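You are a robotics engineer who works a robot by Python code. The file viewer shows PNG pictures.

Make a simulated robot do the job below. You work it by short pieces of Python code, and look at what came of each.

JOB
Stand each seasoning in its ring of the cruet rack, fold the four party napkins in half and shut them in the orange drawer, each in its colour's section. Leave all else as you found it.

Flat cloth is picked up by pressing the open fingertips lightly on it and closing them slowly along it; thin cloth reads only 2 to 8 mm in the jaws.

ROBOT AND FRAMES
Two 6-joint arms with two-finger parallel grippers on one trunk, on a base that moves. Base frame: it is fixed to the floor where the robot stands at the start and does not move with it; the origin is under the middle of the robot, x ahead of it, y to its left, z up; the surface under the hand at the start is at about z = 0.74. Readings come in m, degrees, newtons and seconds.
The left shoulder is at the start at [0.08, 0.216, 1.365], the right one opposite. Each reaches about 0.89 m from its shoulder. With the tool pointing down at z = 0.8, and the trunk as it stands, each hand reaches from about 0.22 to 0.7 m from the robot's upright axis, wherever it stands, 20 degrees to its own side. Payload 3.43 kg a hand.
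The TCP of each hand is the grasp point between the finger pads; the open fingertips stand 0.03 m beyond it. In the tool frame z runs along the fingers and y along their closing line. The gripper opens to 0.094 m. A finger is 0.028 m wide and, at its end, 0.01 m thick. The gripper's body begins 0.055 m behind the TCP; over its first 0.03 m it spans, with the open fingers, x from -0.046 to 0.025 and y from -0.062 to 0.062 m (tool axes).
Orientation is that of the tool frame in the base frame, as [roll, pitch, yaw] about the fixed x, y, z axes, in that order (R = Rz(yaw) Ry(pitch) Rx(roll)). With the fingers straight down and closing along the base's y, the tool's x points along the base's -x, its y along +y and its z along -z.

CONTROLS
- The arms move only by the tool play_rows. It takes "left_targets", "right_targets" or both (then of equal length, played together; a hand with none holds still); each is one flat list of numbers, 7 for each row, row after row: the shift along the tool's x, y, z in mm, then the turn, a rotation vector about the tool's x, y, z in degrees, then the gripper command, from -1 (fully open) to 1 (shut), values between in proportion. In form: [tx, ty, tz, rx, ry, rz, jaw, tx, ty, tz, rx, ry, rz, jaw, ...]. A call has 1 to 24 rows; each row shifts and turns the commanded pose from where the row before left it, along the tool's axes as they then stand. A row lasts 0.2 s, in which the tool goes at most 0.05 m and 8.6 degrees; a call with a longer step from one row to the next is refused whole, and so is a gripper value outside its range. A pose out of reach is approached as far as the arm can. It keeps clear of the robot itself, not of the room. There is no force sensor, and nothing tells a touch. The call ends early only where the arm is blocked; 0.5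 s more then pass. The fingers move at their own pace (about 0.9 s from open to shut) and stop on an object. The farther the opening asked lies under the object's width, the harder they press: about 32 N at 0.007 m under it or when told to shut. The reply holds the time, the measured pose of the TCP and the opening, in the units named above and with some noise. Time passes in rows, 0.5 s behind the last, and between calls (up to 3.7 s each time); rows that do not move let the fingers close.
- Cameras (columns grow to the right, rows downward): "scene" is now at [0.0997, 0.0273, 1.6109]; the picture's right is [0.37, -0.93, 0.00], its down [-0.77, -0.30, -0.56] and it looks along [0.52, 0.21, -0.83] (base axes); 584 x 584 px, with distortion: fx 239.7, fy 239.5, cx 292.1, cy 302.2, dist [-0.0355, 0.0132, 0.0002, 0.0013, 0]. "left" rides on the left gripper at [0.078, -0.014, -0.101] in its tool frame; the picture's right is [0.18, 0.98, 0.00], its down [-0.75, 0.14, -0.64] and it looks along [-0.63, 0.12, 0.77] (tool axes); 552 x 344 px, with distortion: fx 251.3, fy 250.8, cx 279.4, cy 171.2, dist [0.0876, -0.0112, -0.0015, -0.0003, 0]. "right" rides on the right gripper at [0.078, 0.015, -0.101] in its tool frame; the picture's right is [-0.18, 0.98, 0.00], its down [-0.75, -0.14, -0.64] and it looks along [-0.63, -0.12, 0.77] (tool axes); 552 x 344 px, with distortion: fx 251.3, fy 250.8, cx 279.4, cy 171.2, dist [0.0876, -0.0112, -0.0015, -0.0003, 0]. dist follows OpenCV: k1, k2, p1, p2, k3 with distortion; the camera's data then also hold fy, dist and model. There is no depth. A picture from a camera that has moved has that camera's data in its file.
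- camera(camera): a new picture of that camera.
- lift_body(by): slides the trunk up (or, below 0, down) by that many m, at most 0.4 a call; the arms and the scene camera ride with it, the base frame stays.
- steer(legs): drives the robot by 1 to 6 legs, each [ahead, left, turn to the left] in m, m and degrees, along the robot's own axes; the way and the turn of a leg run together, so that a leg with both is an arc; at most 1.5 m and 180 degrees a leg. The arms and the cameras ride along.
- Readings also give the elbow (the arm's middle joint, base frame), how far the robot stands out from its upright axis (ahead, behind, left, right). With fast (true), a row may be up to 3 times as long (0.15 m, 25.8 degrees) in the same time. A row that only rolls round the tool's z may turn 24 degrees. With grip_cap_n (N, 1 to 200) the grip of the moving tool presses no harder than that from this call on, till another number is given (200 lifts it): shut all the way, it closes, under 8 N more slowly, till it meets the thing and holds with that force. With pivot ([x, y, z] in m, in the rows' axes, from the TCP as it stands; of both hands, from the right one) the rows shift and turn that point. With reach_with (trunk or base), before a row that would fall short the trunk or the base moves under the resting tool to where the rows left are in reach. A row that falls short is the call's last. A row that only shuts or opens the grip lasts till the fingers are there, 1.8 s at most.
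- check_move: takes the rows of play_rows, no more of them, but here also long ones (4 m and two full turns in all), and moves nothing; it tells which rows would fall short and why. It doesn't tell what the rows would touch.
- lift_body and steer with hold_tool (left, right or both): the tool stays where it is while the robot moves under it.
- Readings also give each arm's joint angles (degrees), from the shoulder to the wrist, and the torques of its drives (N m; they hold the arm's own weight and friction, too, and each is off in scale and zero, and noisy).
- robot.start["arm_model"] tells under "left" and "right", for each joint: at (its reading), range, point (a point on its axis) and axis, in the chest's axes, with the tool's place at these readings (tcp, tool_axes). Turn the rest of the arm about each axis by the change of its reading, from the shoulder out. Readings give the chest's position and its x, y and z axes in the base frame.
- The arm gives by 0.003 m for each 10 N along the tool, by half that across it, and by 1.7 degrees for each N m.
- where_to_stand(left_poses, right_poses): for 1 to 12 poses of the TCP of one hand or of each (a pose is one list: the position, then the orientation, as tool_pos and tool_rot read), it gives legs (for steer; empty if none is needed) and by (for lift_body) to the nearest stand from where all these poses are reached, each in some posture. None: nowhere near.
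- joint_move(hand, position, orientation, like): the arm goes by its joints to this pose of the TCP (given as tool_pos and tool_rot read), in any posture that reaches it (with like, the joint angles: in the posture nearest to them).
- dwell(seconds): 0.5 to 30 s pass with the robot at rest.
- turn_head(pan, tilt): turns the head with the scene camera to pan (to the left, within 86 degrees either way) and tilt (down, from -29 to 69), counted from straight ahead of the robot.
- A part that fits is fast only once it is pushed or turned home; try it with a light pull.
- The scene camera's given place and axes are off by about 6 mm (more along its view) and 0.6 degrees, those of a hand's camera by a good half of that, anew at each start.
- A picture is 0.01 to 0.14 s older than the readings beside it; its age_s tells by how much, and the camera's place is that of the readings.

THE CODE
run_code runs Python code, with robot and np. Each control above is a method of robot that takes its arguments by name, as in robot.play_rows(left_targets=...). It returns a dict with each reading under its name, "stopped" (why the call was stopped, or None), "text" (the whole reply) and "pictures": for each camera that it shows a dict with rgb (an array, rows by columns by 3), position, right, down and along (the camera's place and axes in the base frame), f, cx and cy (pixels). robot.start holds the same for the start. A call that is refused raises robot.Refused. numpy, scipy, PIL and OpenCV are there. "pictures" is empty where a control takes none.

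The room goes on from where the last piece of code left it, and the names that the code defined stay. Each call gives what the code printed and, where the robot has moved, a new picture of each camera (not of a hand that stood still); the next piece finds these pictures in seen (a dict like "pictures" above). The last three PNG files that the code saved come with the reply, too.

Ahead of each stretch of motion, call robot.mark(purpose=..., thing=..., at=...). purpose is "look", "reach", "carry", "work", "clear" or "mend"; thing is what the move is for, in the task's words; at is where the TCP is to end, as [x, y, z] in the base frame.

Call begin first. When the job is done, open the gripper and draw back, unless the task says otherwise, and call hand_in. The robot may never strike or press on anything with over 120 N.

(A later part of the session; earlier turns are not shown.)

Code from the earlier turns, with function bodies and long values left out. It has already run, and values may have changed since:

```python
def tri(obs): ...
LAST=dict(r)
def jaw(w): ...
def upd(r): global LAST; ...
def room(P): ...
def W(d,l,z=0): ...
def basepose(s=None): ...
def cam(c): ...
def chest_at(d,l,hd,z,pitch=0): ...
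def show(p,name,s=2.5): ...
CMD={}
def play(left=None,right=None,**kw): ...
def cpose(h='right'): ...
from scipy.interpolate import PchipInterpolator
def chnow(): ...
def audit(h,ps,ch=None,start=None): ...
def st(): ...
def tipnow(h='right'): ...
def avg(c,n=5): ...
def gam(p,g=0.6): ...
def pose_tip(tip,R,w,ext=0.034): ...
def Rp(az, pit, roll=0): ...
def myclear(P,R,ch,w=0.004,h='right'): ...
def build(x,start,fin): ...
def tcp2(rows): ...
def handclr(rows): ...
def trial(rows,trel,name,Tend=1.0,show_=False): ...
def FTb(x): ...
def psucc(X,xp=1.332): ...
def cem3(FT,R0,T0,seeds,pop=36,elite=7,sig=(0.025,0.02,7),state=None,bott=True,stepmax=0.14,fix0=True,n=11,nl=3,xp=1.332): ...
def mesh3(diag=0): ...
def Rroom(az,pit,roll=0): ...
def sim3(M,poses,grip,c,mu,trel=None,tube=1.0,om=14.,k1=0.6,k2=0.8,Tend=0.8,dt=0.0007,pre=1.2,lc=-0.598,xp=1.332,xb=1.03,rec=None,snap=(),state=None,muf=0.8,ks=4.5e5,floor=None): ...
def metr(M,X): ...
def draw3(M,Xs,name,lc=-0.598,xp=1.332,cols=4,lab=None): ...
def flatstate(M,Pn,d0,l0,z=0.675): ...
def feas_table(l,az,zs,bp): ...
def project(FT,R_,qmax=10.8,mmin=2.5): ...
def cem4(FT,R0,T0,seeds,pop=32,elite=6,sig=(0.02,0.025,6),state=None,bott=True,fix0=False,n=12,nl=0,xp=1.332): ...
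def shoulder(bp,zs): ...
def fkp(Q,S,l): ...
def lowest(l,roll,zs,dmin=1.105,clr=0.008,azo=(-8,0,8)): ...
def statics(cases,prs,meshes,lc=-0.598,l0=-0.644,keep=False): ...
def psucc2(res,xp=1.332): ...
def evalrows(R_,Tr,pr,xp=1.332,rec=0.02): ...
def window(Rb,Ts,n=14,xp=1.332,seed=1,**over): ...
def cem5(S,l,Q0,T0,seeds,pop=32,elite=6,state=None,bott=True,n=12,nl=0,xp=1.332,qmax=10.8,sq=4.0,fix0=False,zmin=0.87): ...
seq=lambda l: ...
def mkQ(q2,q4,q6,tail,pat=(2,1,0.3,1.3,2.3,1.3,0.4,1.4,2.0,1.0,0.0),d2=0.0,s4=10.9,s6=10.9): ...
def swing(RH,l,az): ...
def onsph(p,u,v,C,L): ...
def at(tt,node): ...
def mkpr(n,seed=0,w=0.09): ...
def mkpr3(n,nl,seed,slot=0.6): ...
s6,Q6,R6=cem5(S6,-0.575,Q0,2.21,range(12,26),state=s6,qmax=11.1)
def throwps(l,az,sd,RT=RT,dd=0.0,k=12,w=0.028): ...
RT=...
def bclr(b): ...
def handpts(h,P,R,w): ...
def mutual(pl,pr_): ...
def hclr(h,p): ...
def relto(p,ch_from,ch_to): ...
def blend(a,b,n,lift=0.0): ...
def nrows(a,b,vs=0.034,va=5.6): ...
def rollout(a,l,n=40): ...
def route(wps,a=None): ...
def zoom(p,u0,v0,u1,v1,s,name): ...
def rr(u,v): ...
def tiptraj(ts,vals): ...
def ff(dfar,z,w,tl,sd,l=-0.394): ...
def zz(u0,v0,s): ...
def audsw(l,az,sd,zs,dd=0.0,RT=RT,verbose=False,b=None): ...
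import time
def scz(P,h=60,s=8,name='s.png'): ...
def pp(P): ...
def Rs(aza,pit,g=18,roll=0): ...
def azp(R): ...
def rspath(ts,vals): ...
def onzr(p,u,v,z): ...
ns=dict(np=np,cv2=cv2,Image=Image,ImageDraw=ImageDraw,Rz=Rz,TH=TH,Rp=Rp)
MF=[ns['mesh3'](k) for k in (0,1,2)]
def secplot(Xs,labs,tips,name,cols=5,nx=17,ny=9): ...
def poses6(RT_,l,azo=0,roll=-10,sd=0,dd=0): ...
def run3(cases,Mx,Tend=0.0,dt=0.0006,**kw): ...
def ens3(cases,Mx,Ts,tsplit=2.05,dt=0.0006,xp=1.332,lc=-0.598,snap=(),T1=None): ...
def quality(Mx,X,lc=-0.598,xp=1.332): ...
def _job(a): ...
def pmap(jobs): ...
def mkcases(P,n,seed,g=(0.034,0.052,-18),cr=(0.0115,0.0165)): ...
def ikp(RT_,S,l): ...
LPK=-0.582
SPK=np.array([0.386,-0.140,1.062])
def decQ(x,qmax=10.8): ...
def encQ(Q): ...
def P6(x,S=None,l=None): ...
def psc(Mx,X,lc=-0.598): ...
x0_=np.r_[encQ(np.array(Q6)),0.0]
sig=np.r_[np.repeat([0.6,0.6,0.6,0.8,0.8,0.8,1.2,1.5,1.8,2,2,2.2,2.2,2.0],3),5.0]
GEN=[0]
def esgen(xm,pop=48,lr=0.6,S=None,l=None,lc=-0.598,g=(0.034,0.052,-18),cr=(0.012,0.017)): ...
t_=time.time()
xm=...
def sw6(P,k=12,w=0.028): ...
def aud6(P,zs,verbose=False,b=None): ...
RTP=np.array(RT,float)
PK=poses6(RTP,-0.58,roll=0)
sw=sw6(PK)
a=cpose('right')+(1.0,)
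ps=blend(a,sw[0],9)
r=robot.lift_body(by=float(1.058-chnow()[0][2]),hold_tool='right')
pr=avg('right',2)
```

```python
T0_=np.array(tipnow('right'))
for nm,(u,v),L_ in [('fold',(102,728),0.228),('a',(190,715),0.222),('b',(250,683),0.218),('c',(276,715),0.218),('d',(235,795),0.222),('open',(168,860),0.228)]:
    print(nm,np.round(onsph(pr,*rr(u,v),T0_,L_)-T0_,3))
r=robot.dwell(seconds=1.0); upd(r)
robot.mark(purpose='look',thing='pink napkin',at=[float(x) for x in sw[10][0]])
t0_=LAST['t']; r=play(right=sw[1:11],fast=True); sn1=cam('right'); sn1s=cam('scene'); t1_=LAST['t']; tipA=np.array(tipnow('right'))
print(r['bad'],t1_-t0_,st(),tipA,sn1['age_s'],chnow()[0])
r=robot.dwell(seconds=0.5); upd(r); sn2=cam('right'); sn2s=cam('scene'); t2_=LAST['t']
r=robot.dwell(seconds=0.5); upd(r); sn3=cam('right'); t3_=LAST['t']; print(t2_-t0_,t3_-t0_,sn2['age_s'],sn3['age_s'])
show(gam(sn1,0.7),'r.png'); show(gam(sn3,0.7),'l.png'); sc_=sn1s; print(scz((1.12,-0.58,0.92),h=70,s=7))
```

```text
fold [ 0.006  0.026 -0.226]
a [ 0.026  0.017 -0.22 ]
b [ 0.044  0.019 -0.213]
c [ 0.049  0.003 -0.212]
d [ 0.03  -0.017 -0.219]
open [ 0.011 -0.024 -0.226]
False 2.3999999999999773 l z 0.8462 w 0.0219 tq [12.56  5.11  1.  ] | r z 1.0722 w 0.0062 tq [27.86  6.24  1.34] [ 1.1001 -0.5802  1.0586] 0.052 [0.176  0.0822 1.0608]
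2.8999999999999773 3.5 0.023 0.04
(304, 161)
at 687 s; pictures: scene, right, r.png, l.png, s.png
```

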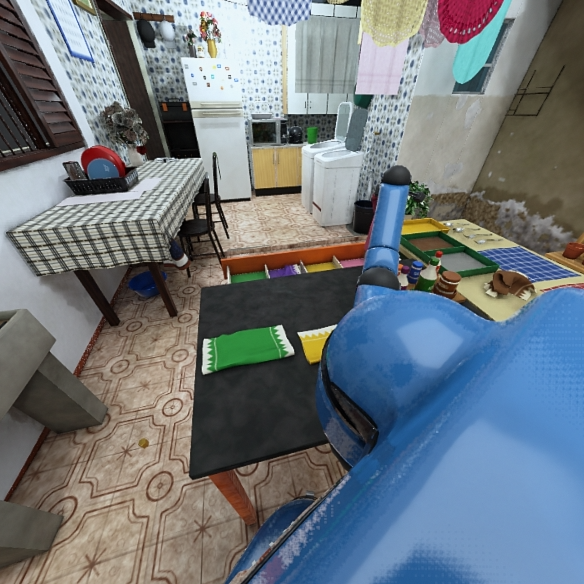

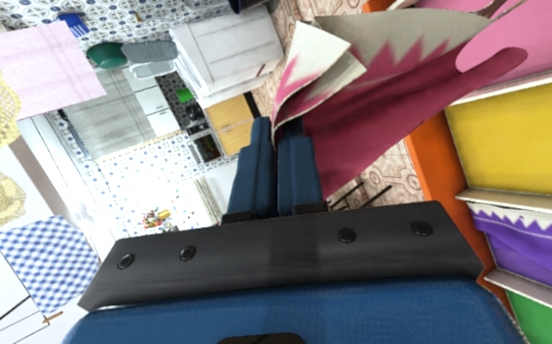

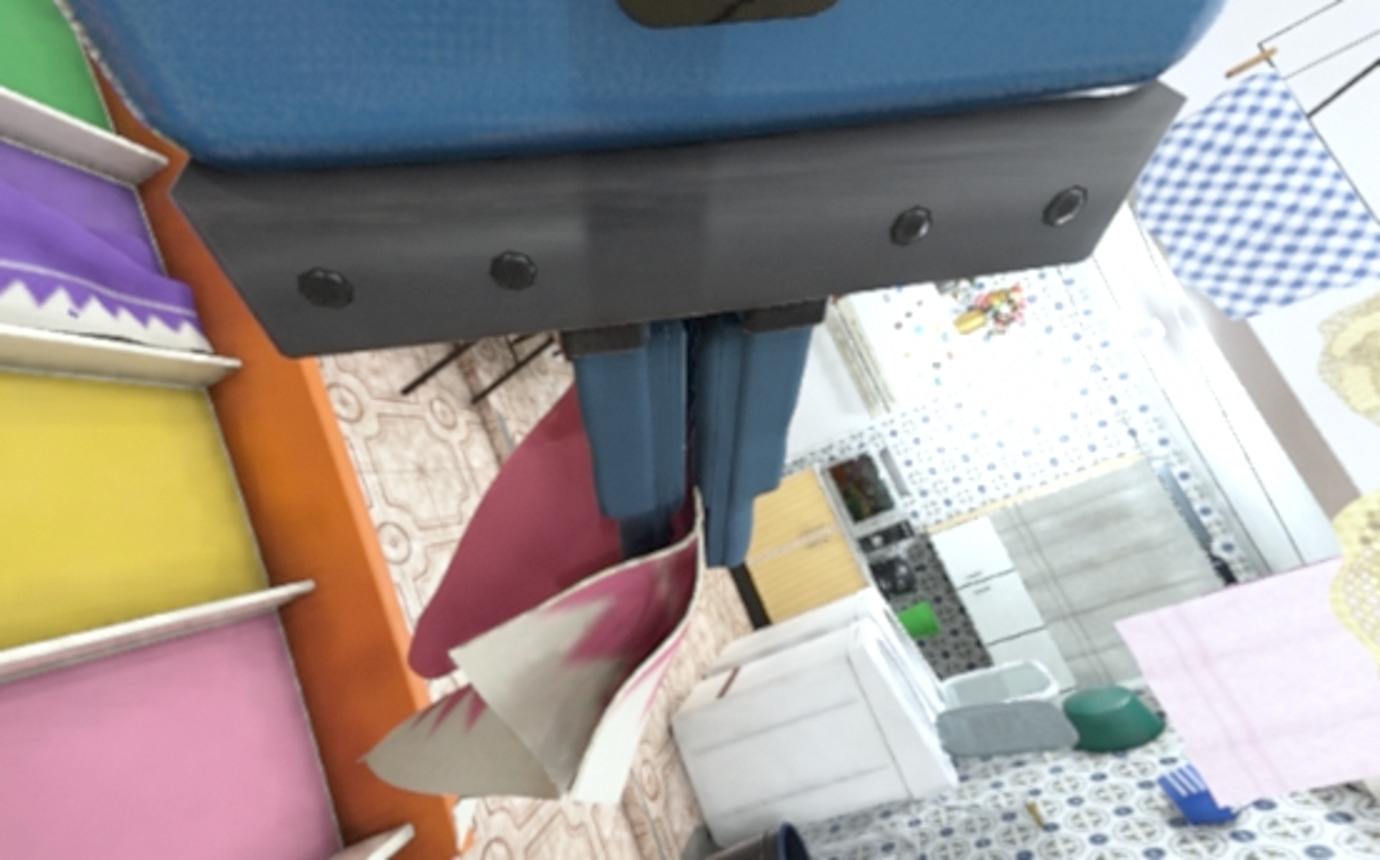

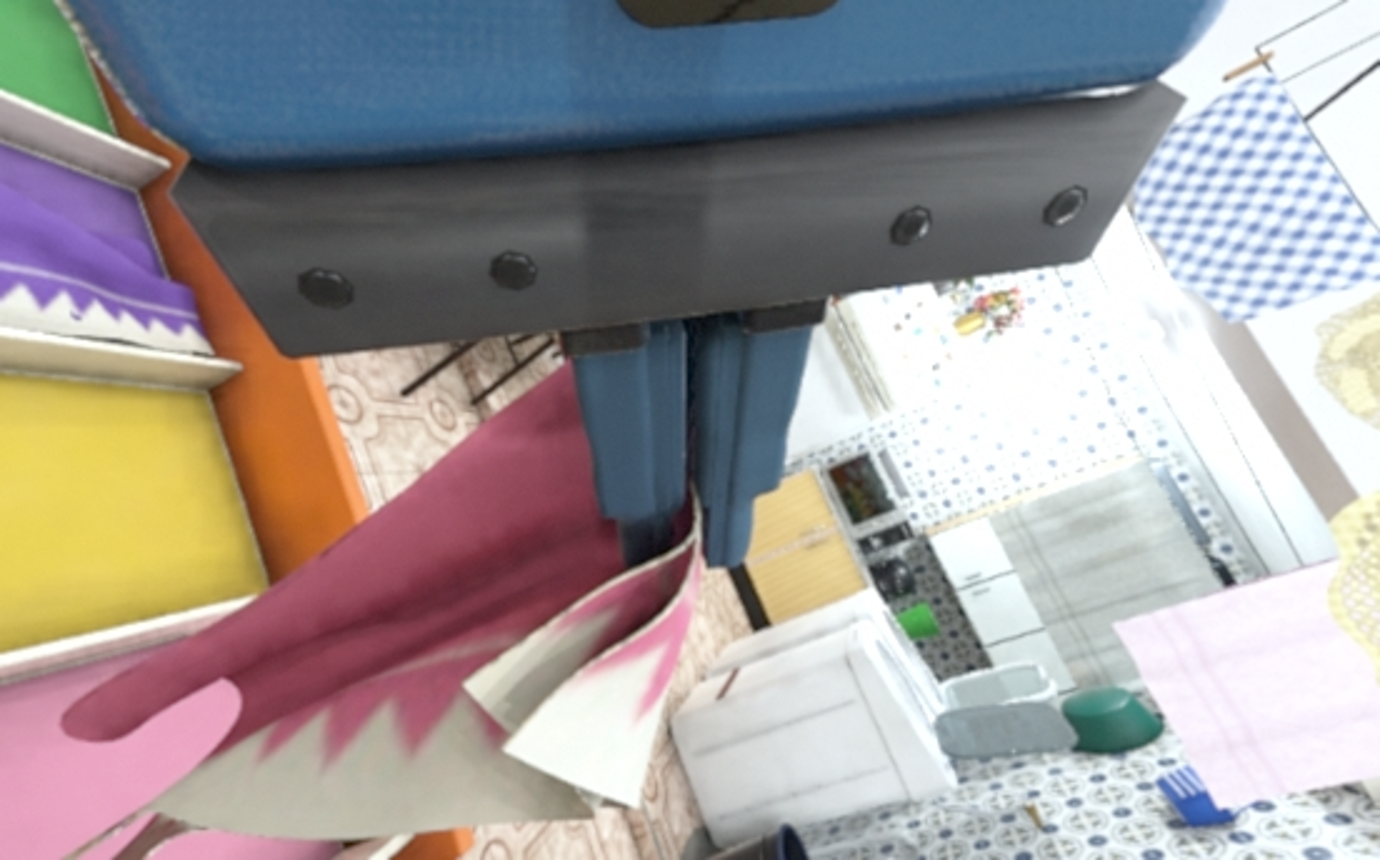

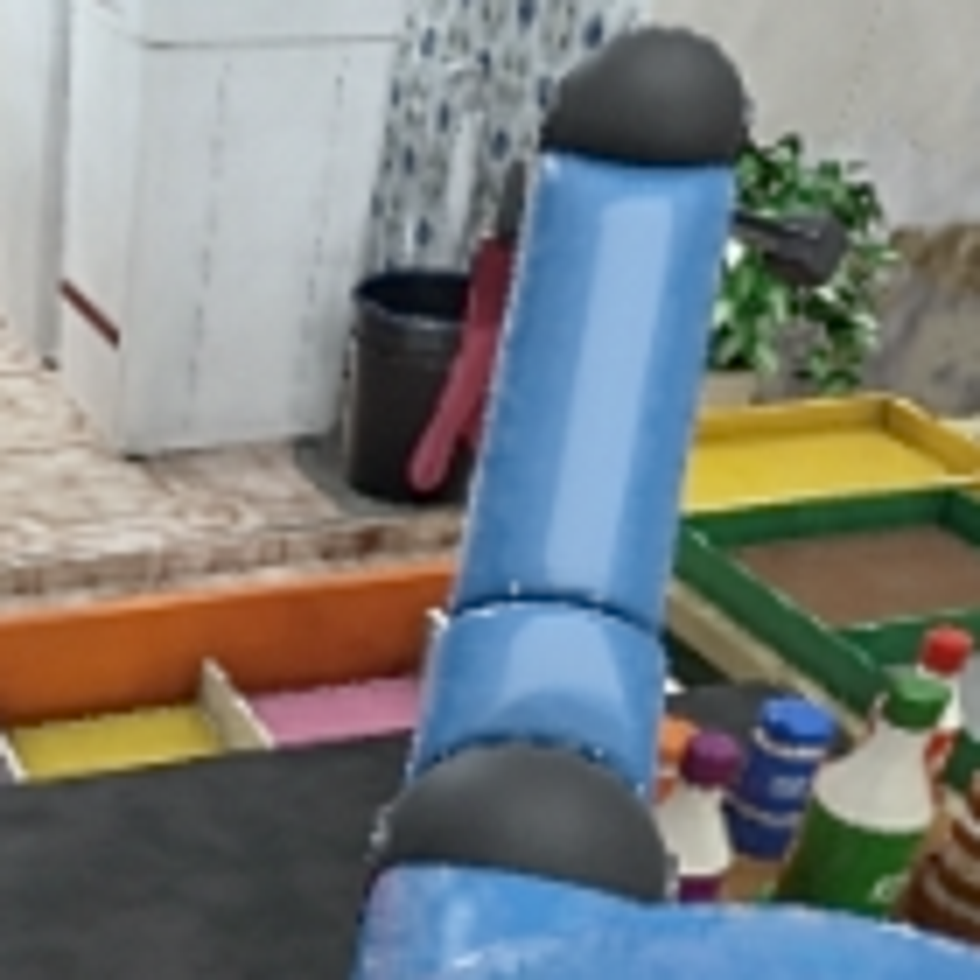

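```python
X_,e_=tri([(sn1,*rr(425,676)),(sn1s,304+425/7-0.5,161+490/7-0.5)]); print('fold',np.round(room(X_)-tipA,3),np.linalg.norm(room(X_)-tipA),e_)
for nm,pic,(u,v),L_ in [('fold',sn1,(425,676),0.228),('open',sn1,(362,760),0.228),('fold3',sn3,(65,728),0.228),('apex3',sn3,(240,700),0.218)]:
    print(nm,np.round(onsph(pic,*rr(u,v),tipA,L_)-tipA,3))
show(gam(sn2,0.7),'l.png')
cs_=mkcases(PK[:11],8,3,cr=(0.011,0.015)); sn=(2.25,2.3,2.35,2.4,2.45,2.8,2.85,3.35,3.4)
for k in (0,1):
    P_=np.array([c['P'] for c in cs_]); g=lambda k_:np.array([c[k_] for c in cs_])
    o_=ns['sim3'](MF[k],P_,g('g'),g('c'),g('mu'),om=g('om'),k1=g('k1'),k2=g('k2'),dt=0.0007,pre=1.5,T1=3.45,snap=(0,)+sn)
    for t in (0,)+sn:
        G=o_['snaps'][t].reshape(17,9,-1,3)[-1]-(tipA if t else PK[0,:3]); print(k,t,'fold',np.round(G[-1].mean(0),3),'apex',np.round(G[4].mean(0),3),'open',np.round(G[0].mean(0),3),'sd',np.round(G[4].std(0),3))
```

```text
fold [ 0.117 -0.013 -0.181] 0.21614830556819087 [array([-2.6,  2.9]), array([0.5, 0.7])]
fold [ 0.123 -0.015 -0.191]
open [ 0.091 -0.036 -0.206]
fold3 [ 0.008  0.024 -0.227]
apex3 [ 0.051  0.01  -0.212]
0 0 fold [-0.01   0.042 -0.222] apex [ 0.026  0.006 -0.22 ] open [-0.014 -0.033 -0.224] sd [0.006 0.005 0.001]
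0 2.25 fold [ 0.077  0.052 -0.201] apex [ 0.057  0.011 -0.209] open [ 0.068 -0.037 -0.203] sd [0.017 0.009 0.005]
0 2.3 fold [ 0.11   0.042 -0.187] apex [ 0.088  0.001 -0.196] open [ 0.102 -0.045 -0.184] sd [0.015 0.008 0.006]
0 2.35 fold [ 0.126  0.036 -0.177] apex [ 0.108 -0.009 -0.185] open [ 0.115 -0.058 -0.175] sd [0.013 0.009 0.008]
0 2.4 fold [ 0.126  0.036 -0.178] apex [ 0.116 -0.015 -0.18 ] open [ 0.109 -0.066 -0.178] sd [0.01  0.009 0.008]
0 2.45 fold [ 0.107  0.032 -0.191] apex [ 0.112 -0.017 -0.181] open [ 0.092 -0.067 -0.19 ] sd [0.01  0.01  0.006]
0 2.8 fold [-0.08   0.052 -0.203] apex [-0.048  0.016 -0.215] open [-0.094 -0.001 -0.203] sd [0.007 0.008 0.002]
0 2.85 fold [-0.073  0.058 -0.204] apex [-0.041  0.019 -0.216] open [-0.086 -0.007 -0.207] sd [0.007 0.008 0.002]
0 3.35 fold [ 0.016  0.04  -0.22 ] apex [ 0.028 -0.005 -0.217] open [-0.013 -0.039 -0.221] sd [0.014 0.008 0.002]
0 3.4 fold [ 0.002  0.04  -0.221] apex [ 0.017 -0.003 -0.219] open [-0.028 -0.033 -0.222] sd [0.013 0.007 0.001]
1 0 fold [-0.003  0.04  -0.227] apex [ 0.025 -0.007 -0.22 ] open [-0.02  -0.035 -0.221] sd [0.004 0.007 0.001]
1 2.25 fold [ 0.06   0.03  -0.212] apex [ 0.079  0.001 -0.202] open [ 0.072 -0.043 -0.198] sd [0.018 0.01  0.007]
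1 2.3 fold [ 0.101  0.023 -0.193] apex [ 0.111 -0.009 -0.185] open [ 0.102 -0.052 -0.183] sd [0.021 0.009 0.011]
1 2.35 fold [ 0.125  0.029 -0.179] apex [ 0.128 -0.014 -0.171] open [ 0.114 -0.057 -0.175] sd [0.018 0.008 0.012]
1 2.4 fold [ 0.132  0.032 -0.175] apex [ 0.13  -0.018 -0.169] open [ 0.111 -0.061 -0.177] sd [0.015 0.01  0.012]
1 2.45 fold [ 0.123  0.033 -0.182] apex [ 0.118 -0.02  -0.179] open [ 0.093 -0.06  -0.19 ] sd [0.015 0.011 0.009]
1 2.8 fold [-0.09   0.036 -0.207] apex [-0.059  0.003 -0.213] open [-0.103 -0.01  -0.197] sd [0.013 0.014 0.004]
1 2.85 fold [-0.078  0.04  -0.211] apex [-0.052  0.003 -0.215] open [-0.092 -0.018 -0.201] sd [0.012 0.017 0.003]
1 3.35 fold [ 0.004  0.033 -0.225] apex [ 0.035 -0.005 -0.217] open [-0.001 -0.042 -0.219] sd [0.014 0.008 0.002]
1 3.4 fold [-0.011  0.032 -0.226] apex [ 0.023 -0.004 -0.219] open [-0.017 -0.036 -0.22 ] sd [0.011 0.008 0.001]
at 687 s; pictures: l.png
```

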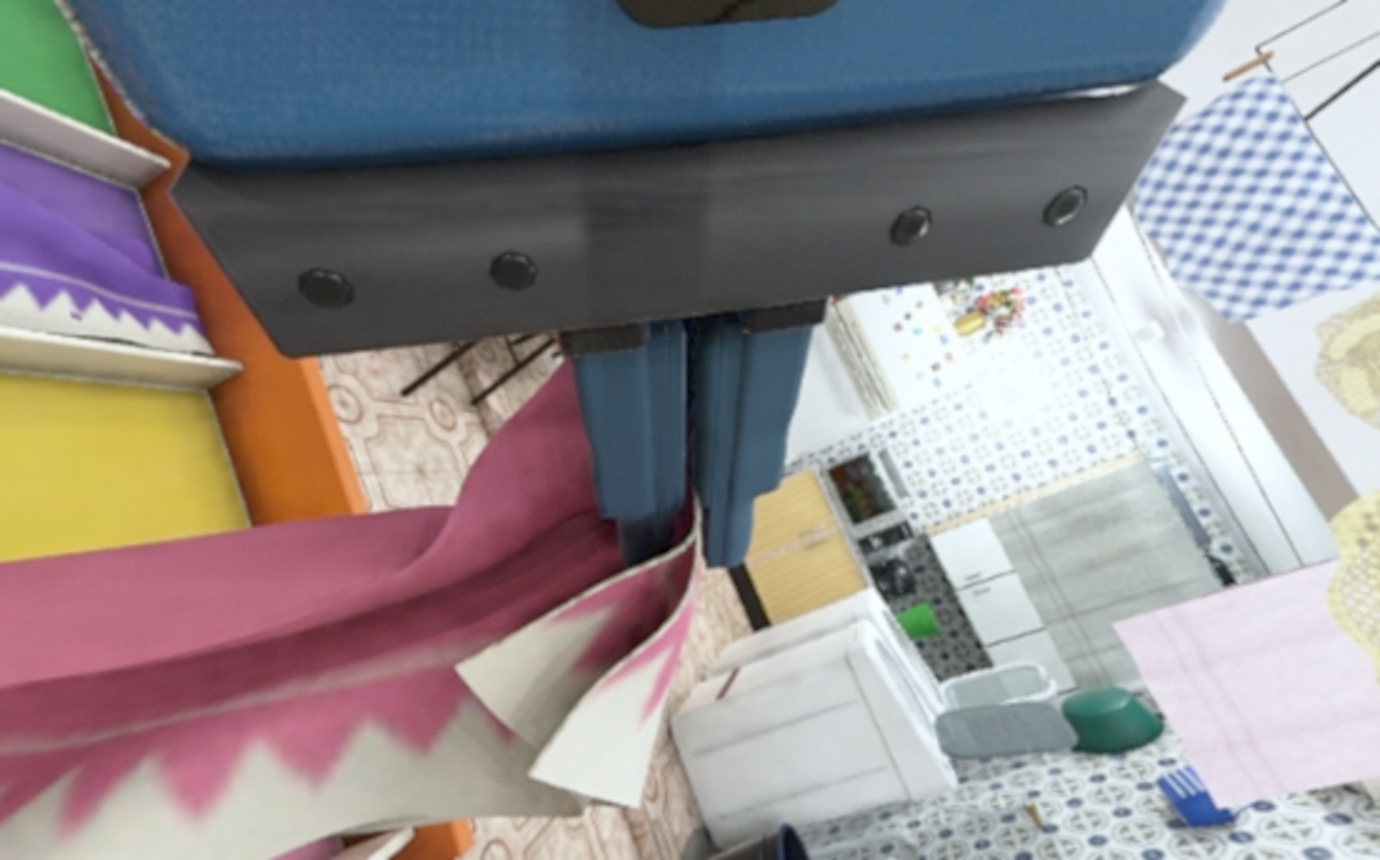

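```python
def hangflat(Mx,pose6,g,r0=0.012):
    # strip bent round a horizontal axis across its own width, hanging straight down
    u=Mx['u']; ga=np.radians(g[2]); az,pt,ro=np.radians(pose6[3:6])
    z=np.array([np.cos(pt)*np.cos(az),np.cos(pt)*np.sin(az),-np.sin(pt)]); x0=np.array([np.sin(az),-np.cos(az),0]); y0=np.cross(z,x0); x=x0*np.cos(ro)+y0*np.sin(ro); y=np.cross(z,x)
    a=z*np.cos(ga)+x*np.sin(ga); wv=z*np.sin(ga)-x*np.cos(ga); s=u[:,0]-g[0]; t=u[:,1]-g[1]
    th0=np.arccos(-a[2]); s0=0.006; th=np.clip((s-s0)/r0,0,th0); rest=np.maximum(s-s0-r0*th0,0)
    A_=np.minimum(s,s0)+r0*np.sin(th)+rest*np.cos(th0); Y_=r0*(1-np.cos(th))+rest*np.sin(th0)
    return (np.array(pose6[:3])+A_[:,None]*a+t[:,None]*wv+Y_[:,None]*y).astype(np.float32)
t_=time.time(); Xs=[];labs=[];tips=[]
cs=(0.009,0.011,0.013,0.015)
for k,Mx in enumerate(MF):
    P_=[];G_=[];C_=[];S0=[]
    for pt,ro in ((32,-12),(15,-5)):
        for c_ in cs:
            p6=[1.0,-0.5,1.2,-33,pt,ro]; P_.append([p6]*2); G_.append((0.034,0.052,-18)); C_.append(c_); labs.append('M%d c%.3f p%d'%(k,c_,pt)); tips.append(np.array(p6[:3])); S0.append(hangflat(Mx,p6,G_[-1]))
    o_=ns['sim3'](Mx,np.array(P_),np.array(G_),C_,0.6,Tend=2.0,k1=6.0,dt=0.0007,state=np.stack(S0,1))
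    Xs+=[o_['X'][:,i] for i in range(len(P_))]
secplot(Xs,labs,tips,'m.png',cols=8); print(time.time()-t_)
```

```text
8.947127103805542
at 687 s; pictures: m.png
```

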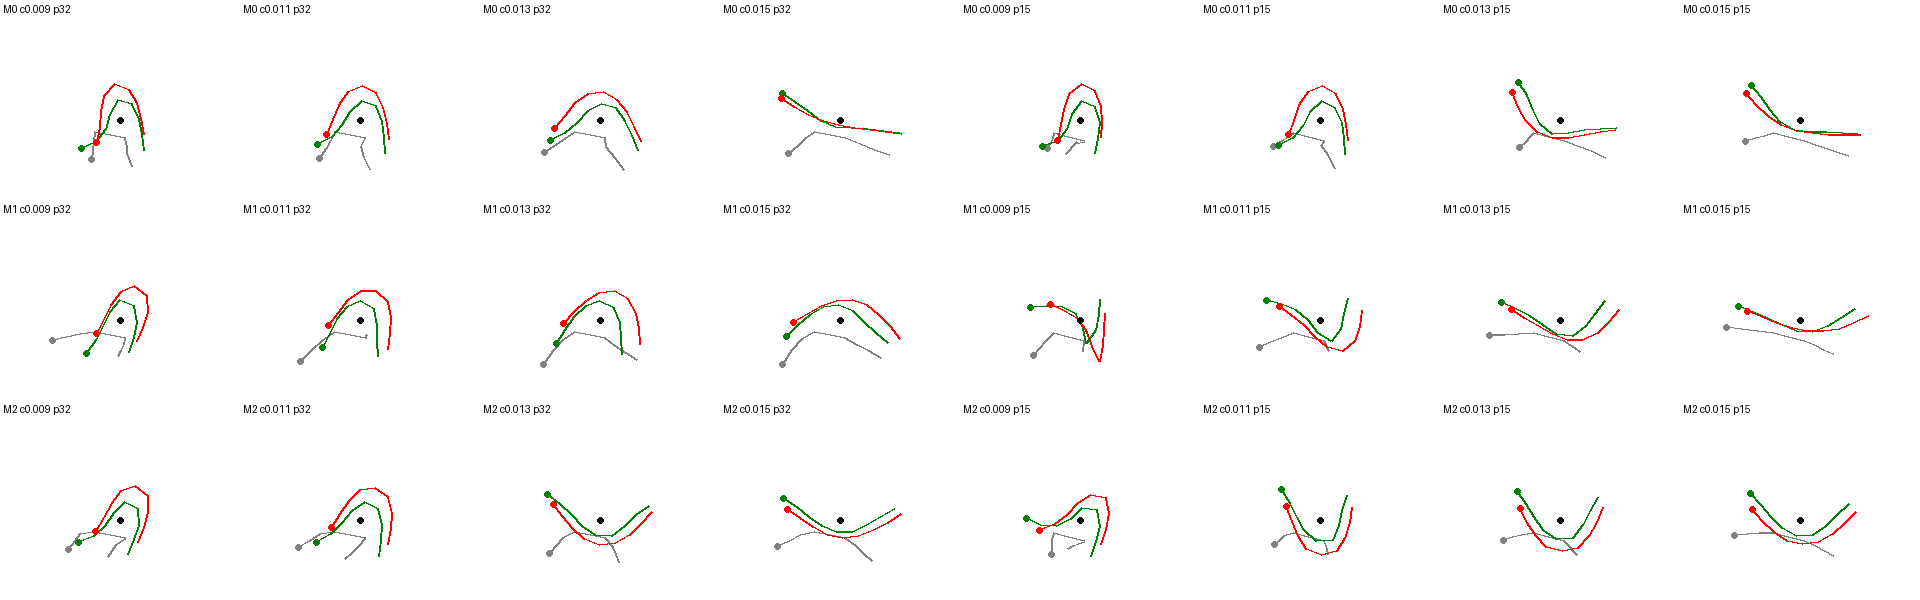

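```python
def interp6(ts,vals):
    f=PchipInterpolator(ts,np.array(vals,float),axis=0); return f(np.arange(ts[-1]+1))
mv={'up-35':interp6([0,6,8,14,18],[(1,-0.5,1.2,-33,32,0),(1,-0.5,1.3,-33,-35,8),(1,-0.5,1.3,-33,-35,8),(1,-0.5,1.2,-33,24,-6),(1,-0.5,1.2,-33,24,-6)]),
    'up-60':interp6([0,6,8,14,18],[(1,-0.5,1.2,-33,32,0),(1,-0.5,1.3,-33,-60,15),(1,-0.5,1.3,-33,-60,15),(1,-0.5,1.2,-33,24,-6),(1,-0.5,1.2,-33,24,-6)]),
    'trail':interp6([0,3,8,10,14,18],[(0.80,-0.5,1.03,-33,25,0),(0.85,-0.5,0.99,-25,20,-6),(0.99,-0.5,0.87,-20,18,-6),(1.03,-0.5,0.87,-20,18,-6),(1.0,-0.5,1.05,-25,20,-6),(1.0,-0.5,1.2,-33,24,-6)]),
    'trailhi':interp6([0,3,8,10,14,18],[(0.80,-0.5,1.03,-33,25,0),(0.85,-0.5,0.99,-25,20,-6),(0.99,-0.5,0.92,-20,18,-6),(1.03,-0.5,0.92,-20,18,-6),(1.0,-0.5,1.05,-25,20,-6),(1.0,-0.5,1.2,-33,24,-6)])}
t_=time.time(); Xs=[];labs=[];tips=[];Xm=[];tm=[]
for k,Mx in enumerate(MF):
    P_=[];C_=[]
    for nm,P in mv.items():
        for c_ in (0.011,0.013): P_.append(P); C_.append(c_); labs.append('M%d c%.3f %s'%(k,c_,nm)); tips.append(P[-1,:3]); tm.append(P[9,:3])
    o_=ns['sim3'](Mx,np.array(P_),(0.034,0.052,-18),C_,0.6,Tend=1.2,k1=3.0,dt=0.0007,pre=1.5,floor=0.79,snap=(1.9,))
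    Xs+=[o_['X'][:,i] for i in range(len(P_))]; Xm+=[o_['snaps'][1.9][:,i] for i in range(len(P_))]
secplot(Xs,labs,tips,'m.png',cols=8); secplot(Xm,labs,tm,'m2.png',cols=8); print(time.time()-t_)
```

```text
34.16020584106445
at 687 s; pictures: m.png, m2.png
```

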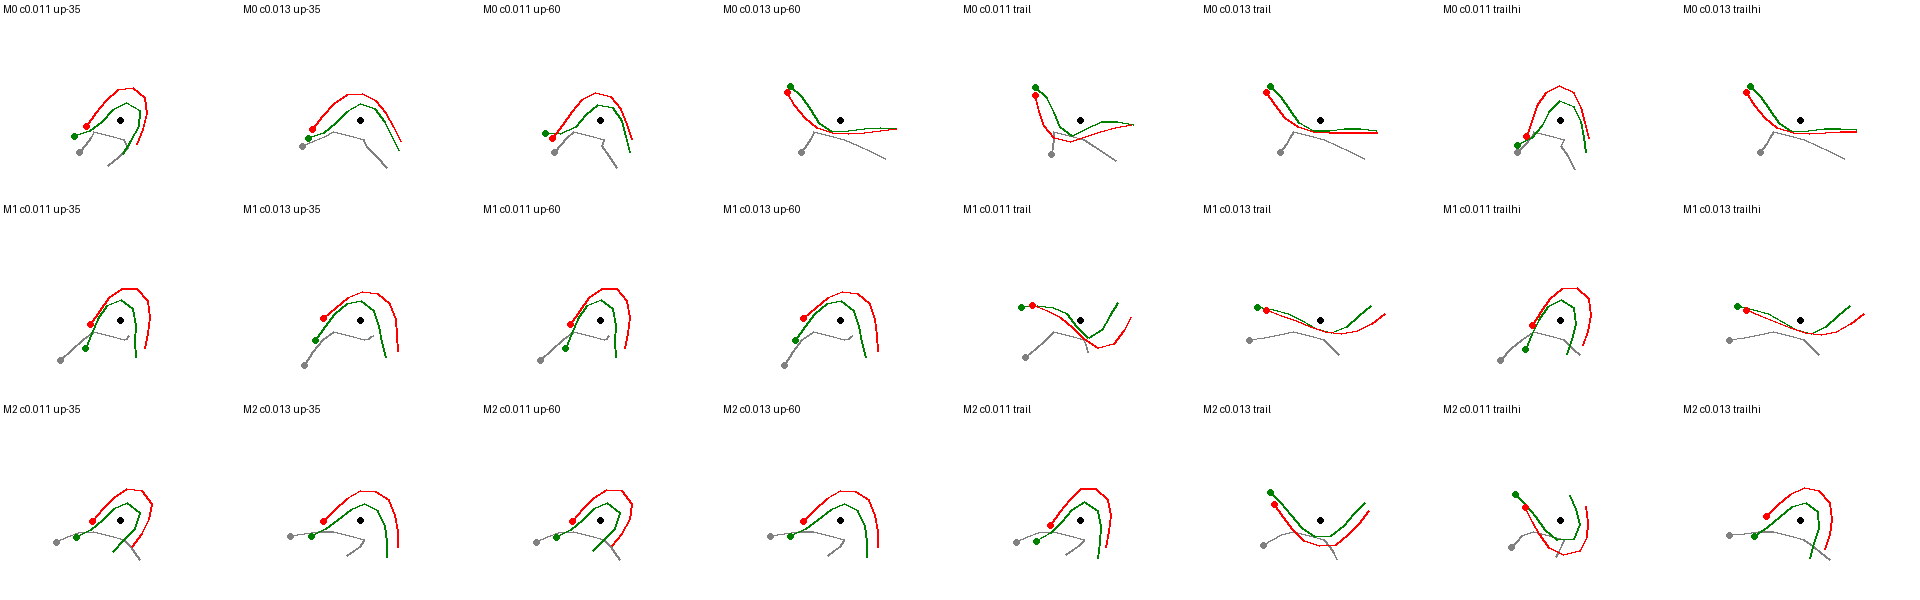

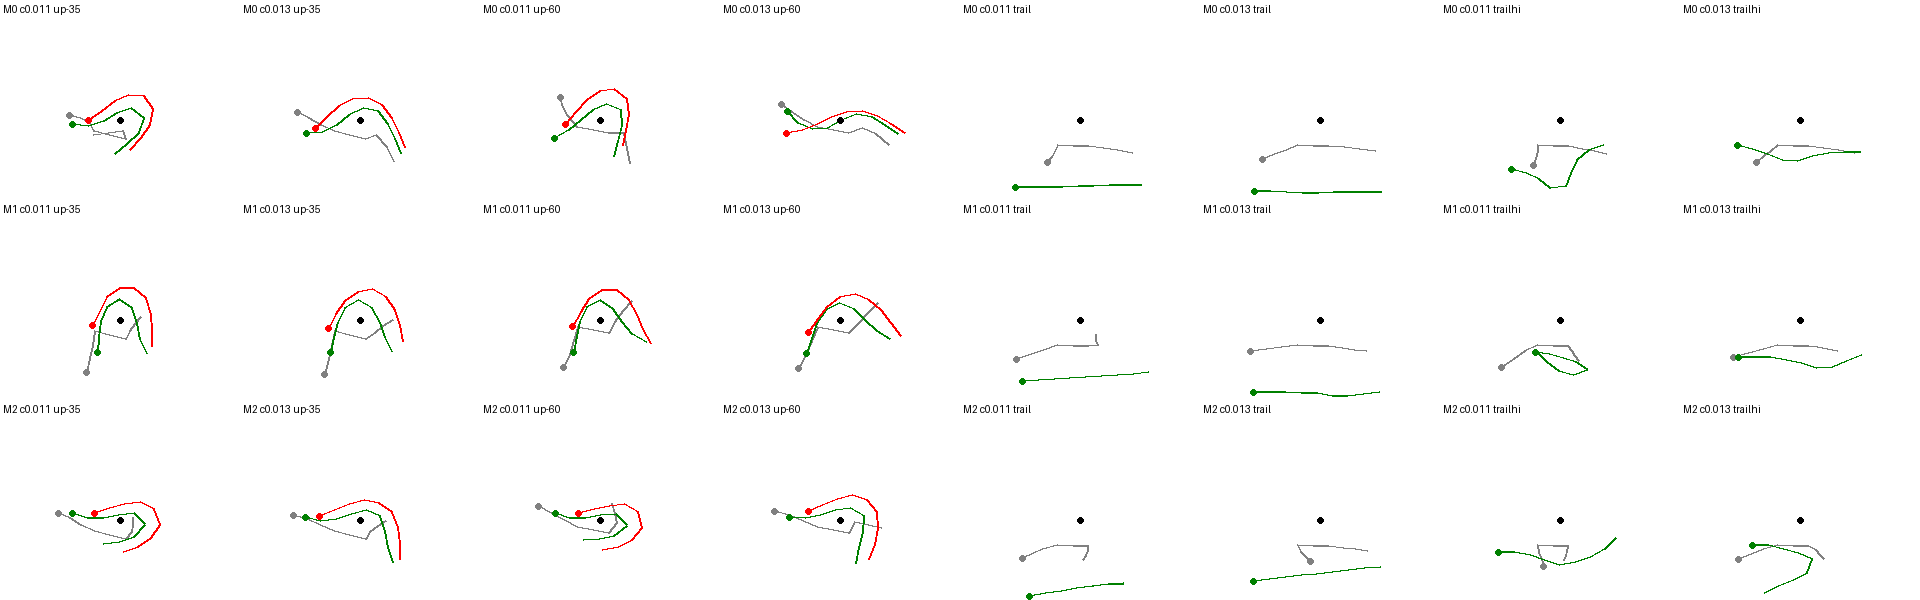

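```python
def ens3b(cases,Mx,Ts,flat,tsplit=2.05,dt=0.0007,xp=1.332,lc=-0.598):
    P_=np.array([c['P'] for c in cases]); g=lambda k:np.array([c[k] for c in cases]); nT=len(Ts)
    if flat:
        P0=P_[:,:1].copy(); P0[:,:,4]=15; Ph=np.concatenate([P0,P0,P0,(P0+P_[:,:1])/2,P_[:,:1]],1)
        h=ns['sim3'](Mx,Ph,g('g'),g('c'),0.6,Tend=0.7,k1=6.0,dt=dt,state=np.stack([hangflat(Mx,p[0],c['g']) for p,c in zip(P0,cases)],1))['X']
        a=ns['sim3'](Mx,P_,g('g'),g('c'),g('mu'),om=g('om'),k1=g('k1'),k2=g('k2'),dt=dt,state=h,T1=tsplit,xp=xp,lc=lc)
    else: h=None; a=ns['sim3'](Mx,P_,g('g'),g('c'),g('mu'),om=g('om'),k1=g('k1'),k2=g('k2'),dt=dt,pre=1.3,T1=tsplit,xp=xp,lc=lc)
    X,V,y,yd,t=a['cont']; rp=lambda v:np.repeat(v,nT,0)
    b=ns['sim3'](Mx,rp(P_),rp(g('g')),rp(g('c')),rp(g('mu')),trel=np.tile(Ts,len(cases))+rp(2/g('om')),om=rp(g('om')),k1=rp(g('k1')),k2=rp(g('k2')),dt=dt,muf=0.6,xp=xp,lc=lc,T1=max(Ts)+0.85,cont=(np.repeat(X,nT,1),np.repeat(V,nT,1),rp(y),rp(yd),t))
    return b['X'],h,a
def summ(Mx,X,lc=-0.598):
    q_,mt=quality(Mx,X,lc); g=X.reshape(17,9,-1,3); ax=(g[-2]-g[2]).mean(0); return np.c_[q_,psc(Mx,X,lc),mt[:,6],np.degrees(np.arctan2(ax[:,1],ax[:,0])),mt[:,5]]
def rp_(nm,v): print('%-10s'%nm,'area',np.round(v[...,0].mean(0),2),'p %.2f'%v[...,1].mean(),'l %.3f+-%.3f yaw %.1f+-%.1f far %.3f'%(v[...,2].mean(),v[...,2].std(),np.median(v[...,3]),v[:,:3,3].std(),v[...,4].mean()))
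t_=time.time(); Ts_=np.array([2.10,2.16,2.21,2.26]); RES={}
RT2=RTP.copy(); RT2[0,2]=28; RT2[1,2]=28; RT2[2,2]=28
for k in (0,1,2):
    for nm,fl,P in (('U',False,poses6(RTP,-0.58,roll=0,azo=4)),('flat',True,poses6(RT2,-0.58,roll=-5,azo=4))):
        cs_=mkcases(P,8,k,cr=(0.010,0.0135)); X,h,a_=ens3b(cs_,MF[k],Ts_,fl); RES.setdefault(nm,[]).append(summ(MF[k],X).reshape(8,4,5))
        if fl:
            G=h.reshape(17,9,-1,3)[-1]; print('sag at start',np.round(G[4,:,0]-(G[0,:,0]+G[-1,:,0])/2,3))
for nm,v in RES.items(): rp_(nm,np.concatenate(v))
print(time.time()-t_)
```

```text
sag at start [-0.025  0.04  -0.021  0.043 -0.021  0.046  0.047 -0.022]
sag at start [-0.03  -0.014 -0.013 -0.023 -0.02  -0.027 -0.017  0.009]
sag at start [ 0.039 -0.037  0.037 -0.034 -0.037  0.042 -0.031 -0.036]
U          area [0.78 0.81 0.81 0.63] p 0.64 l -0.586+-0.013 yaw -3.4+-8.2 far 1.314
flat       area [0.73 0.77 0.79 0.64] p 0.61 l -0.583+-0.012 yaw -4.3+-7.8 far 1.313
57.68242311477661
at 687 s; pictures: none, as the robot has not moved
```

```python
def path6(ts,vals): return [pose_tip(tuple(p[:3]),Rp(*p[3:]),0,0.03) for p in interp6(ts,vals)[1:]]
def aud7(ps,ch,every=2):
    out=[myclear(P,R,ch,0.006) for P,R,j in ps]
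    print('margin %.1f arm %.3f %s hand %.3f %s'%(min(c[0] for c in out),*min((c[1],c[2]) for c in out),*min((c[3],c[4]) for c in out)),'maxdq %.1f'%np.abs(np.diff([c[5] for c in out],axis=0)).max())
for zs in (1.16,1.2,1.24):
    dz=zs-chnow()[0][2]; ch=chest_at(*basepose(),zs)
    trail=path6([0,7,12,15,22,24],[(1.099,-0.58,1.06+dz,-31.7,26.5,0),(0.97,-0.40,1.12,-26,25,-3),(0.915,-0.335,1.03,-22,24,-6),(0.95,-0.33,0.985,-20,21,-6),(1.075,-0.325,0.868,-18,18,-6),(1.10,-0.323,0.865,-18,18,-6)])
    aud7(trail,ch)
```

```text
margin 15.3 arm -0.017 table hand 0.039 table maxdq 10.8
margin 16.5 arm 0.014 table hand 0.039 table maxdq 11.0
margin 18.6 arm 0.047 table hand 0.039 table maxdq 11.2
at 687 s; pictures: none, as the robot has not moved
```

```python
robot.mark(purpose='mend',thing='pink napkin',at=[float(x) for x in W(1.07,-0.315,0.875)])
r=robot.lift_body(by=0.18); CMD.clear(); upd(r); print(r['stopped'],st(),chnow()[0])
t0=tipnow('right')
trail=path6([0,6,11,14,22,24],[(t0[0],t0[1],t0[2],-31.7,26.5,0),(1.0,-0.42,1.15,-26,25,-3),(0.905,-0.335,1.04,-22,24,-6),(0.925,-0.33,0.995,-21,22,-6),(1.06,-0.325,0.872,-20,18,-6),(1.09,-0.323,0.866,-20,18,-6)])
audit('right',trail); aud7(trail,chnow())
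r=play(right=trail); print(r['bad'],st())
pr=avg('right',2); sc_=avg('scene',5)
print(scz((1.0,-0.33,0.83),h=50,s=9)); show(gam(pr,0.7),'r.png')
```

```text
None l z 1.0234 w 0.0219 tq [13.53  5.39  0.82] | r z 1.2522 w 0.0062 tq [28.03  6.56  1.18] [0.1743 0.0816 1.2392]
right 24 rows; step 0.040 m 1.5 deg; margin (16.4, 'q4', 10) end q [ 50.  25.   0.  74. -16. -28. -79.]
margin 16.4 arm 0.042 table hand 0.040 table maxdq 9.9
False l z 1.0256 w 0.0219 tq [13.04  5.    0.92] | r z 0.8742 w 0.0062 tq [18.91  7.3   1.39]
(271, 259)
at 696 s; pictures: scene, right, left, s.png, r.png
```

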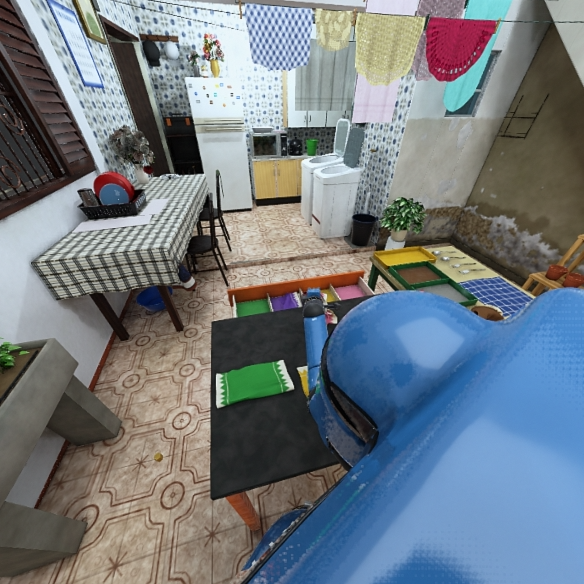

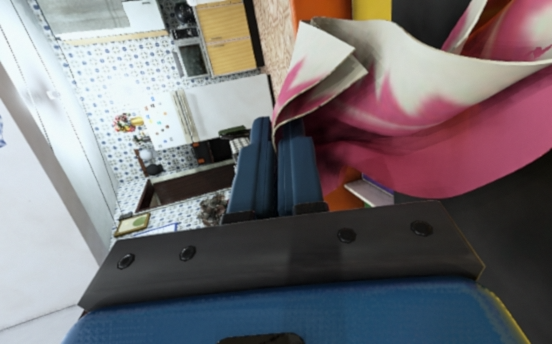

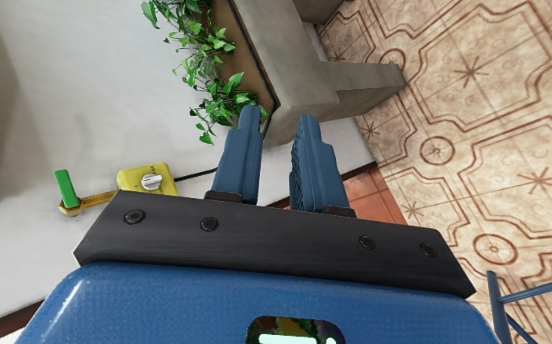

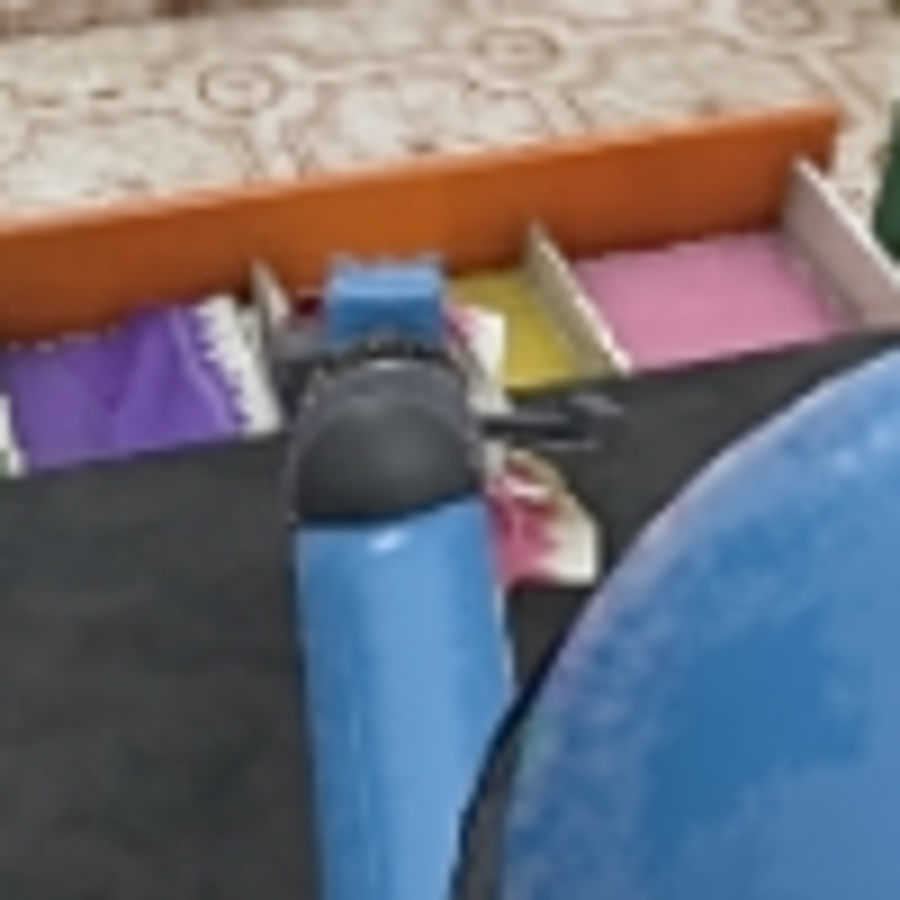

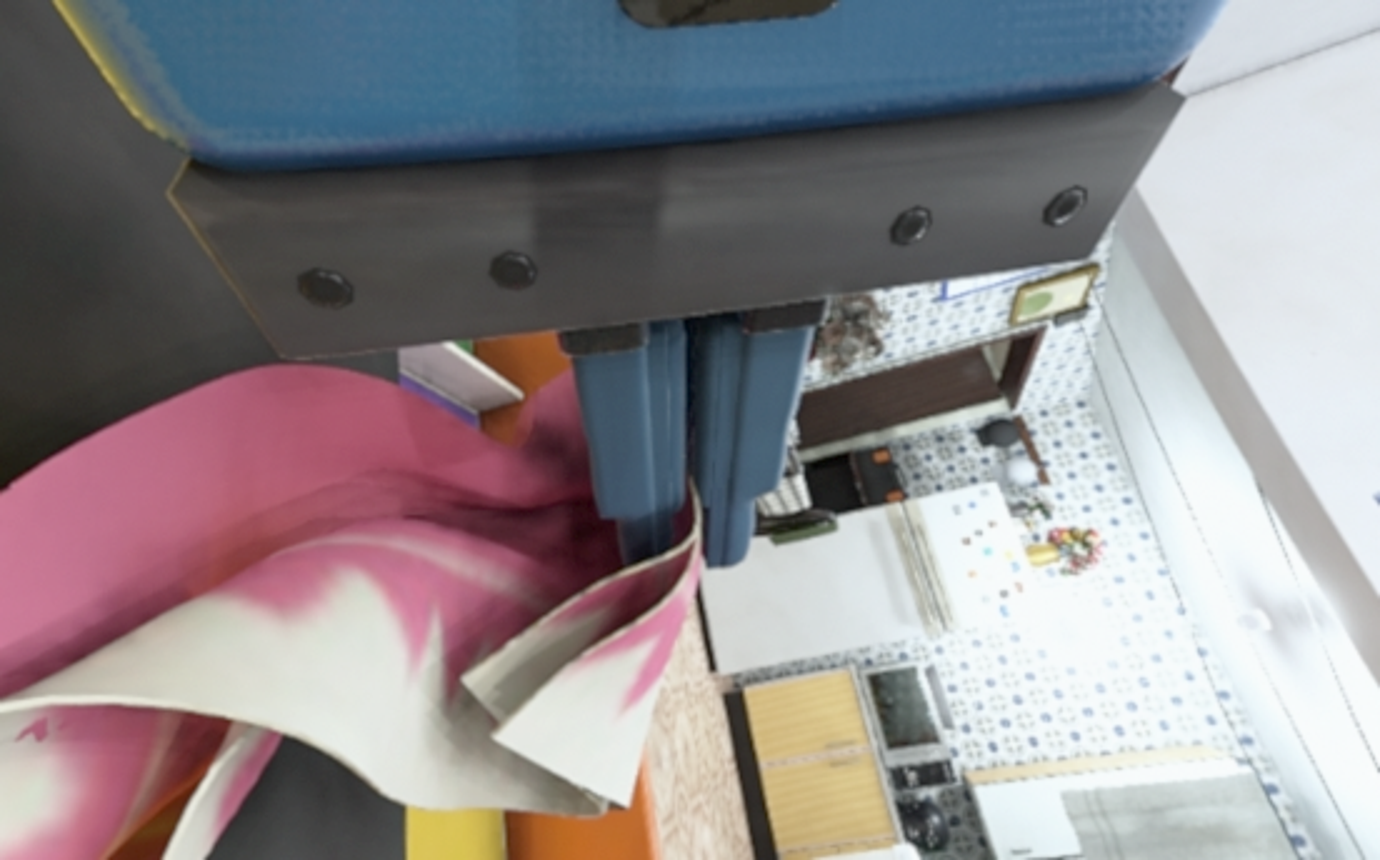

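```python
ps=path6([0,6],[(1.09,-0.323,0.866,-20,18,-6),(1.165,-0.32,0.852,-20,19,-6)])
audit('right',ps); aud7(ps,chnow())
r=play(right=ps); print(r['bad'],st())
pr=avg('right',2); sc_=avg('scene',5)
print(scz((1.05,-0.33,0.83),h=50,s=9)); show(gam(pr,0.7),'r.png')
```

```text
right 6 rows; step 0.013 m 0.2 deg; margin (-3.3, 'q4', 5) end q [ 48.  41.   0.  45. -32. -17. -62.]
margin -3.3 arm 0.076 table hand 0.028 table maxdq 6.4
False l z 1.0255 w 0.0219 tq [13.46  5.19  0.91] | r z 0.8613 w 0.0062 tq [22.56  7.48  1.04]
(267, 252)
at 698 s; pictures: scene, right, s.png, r.png
```

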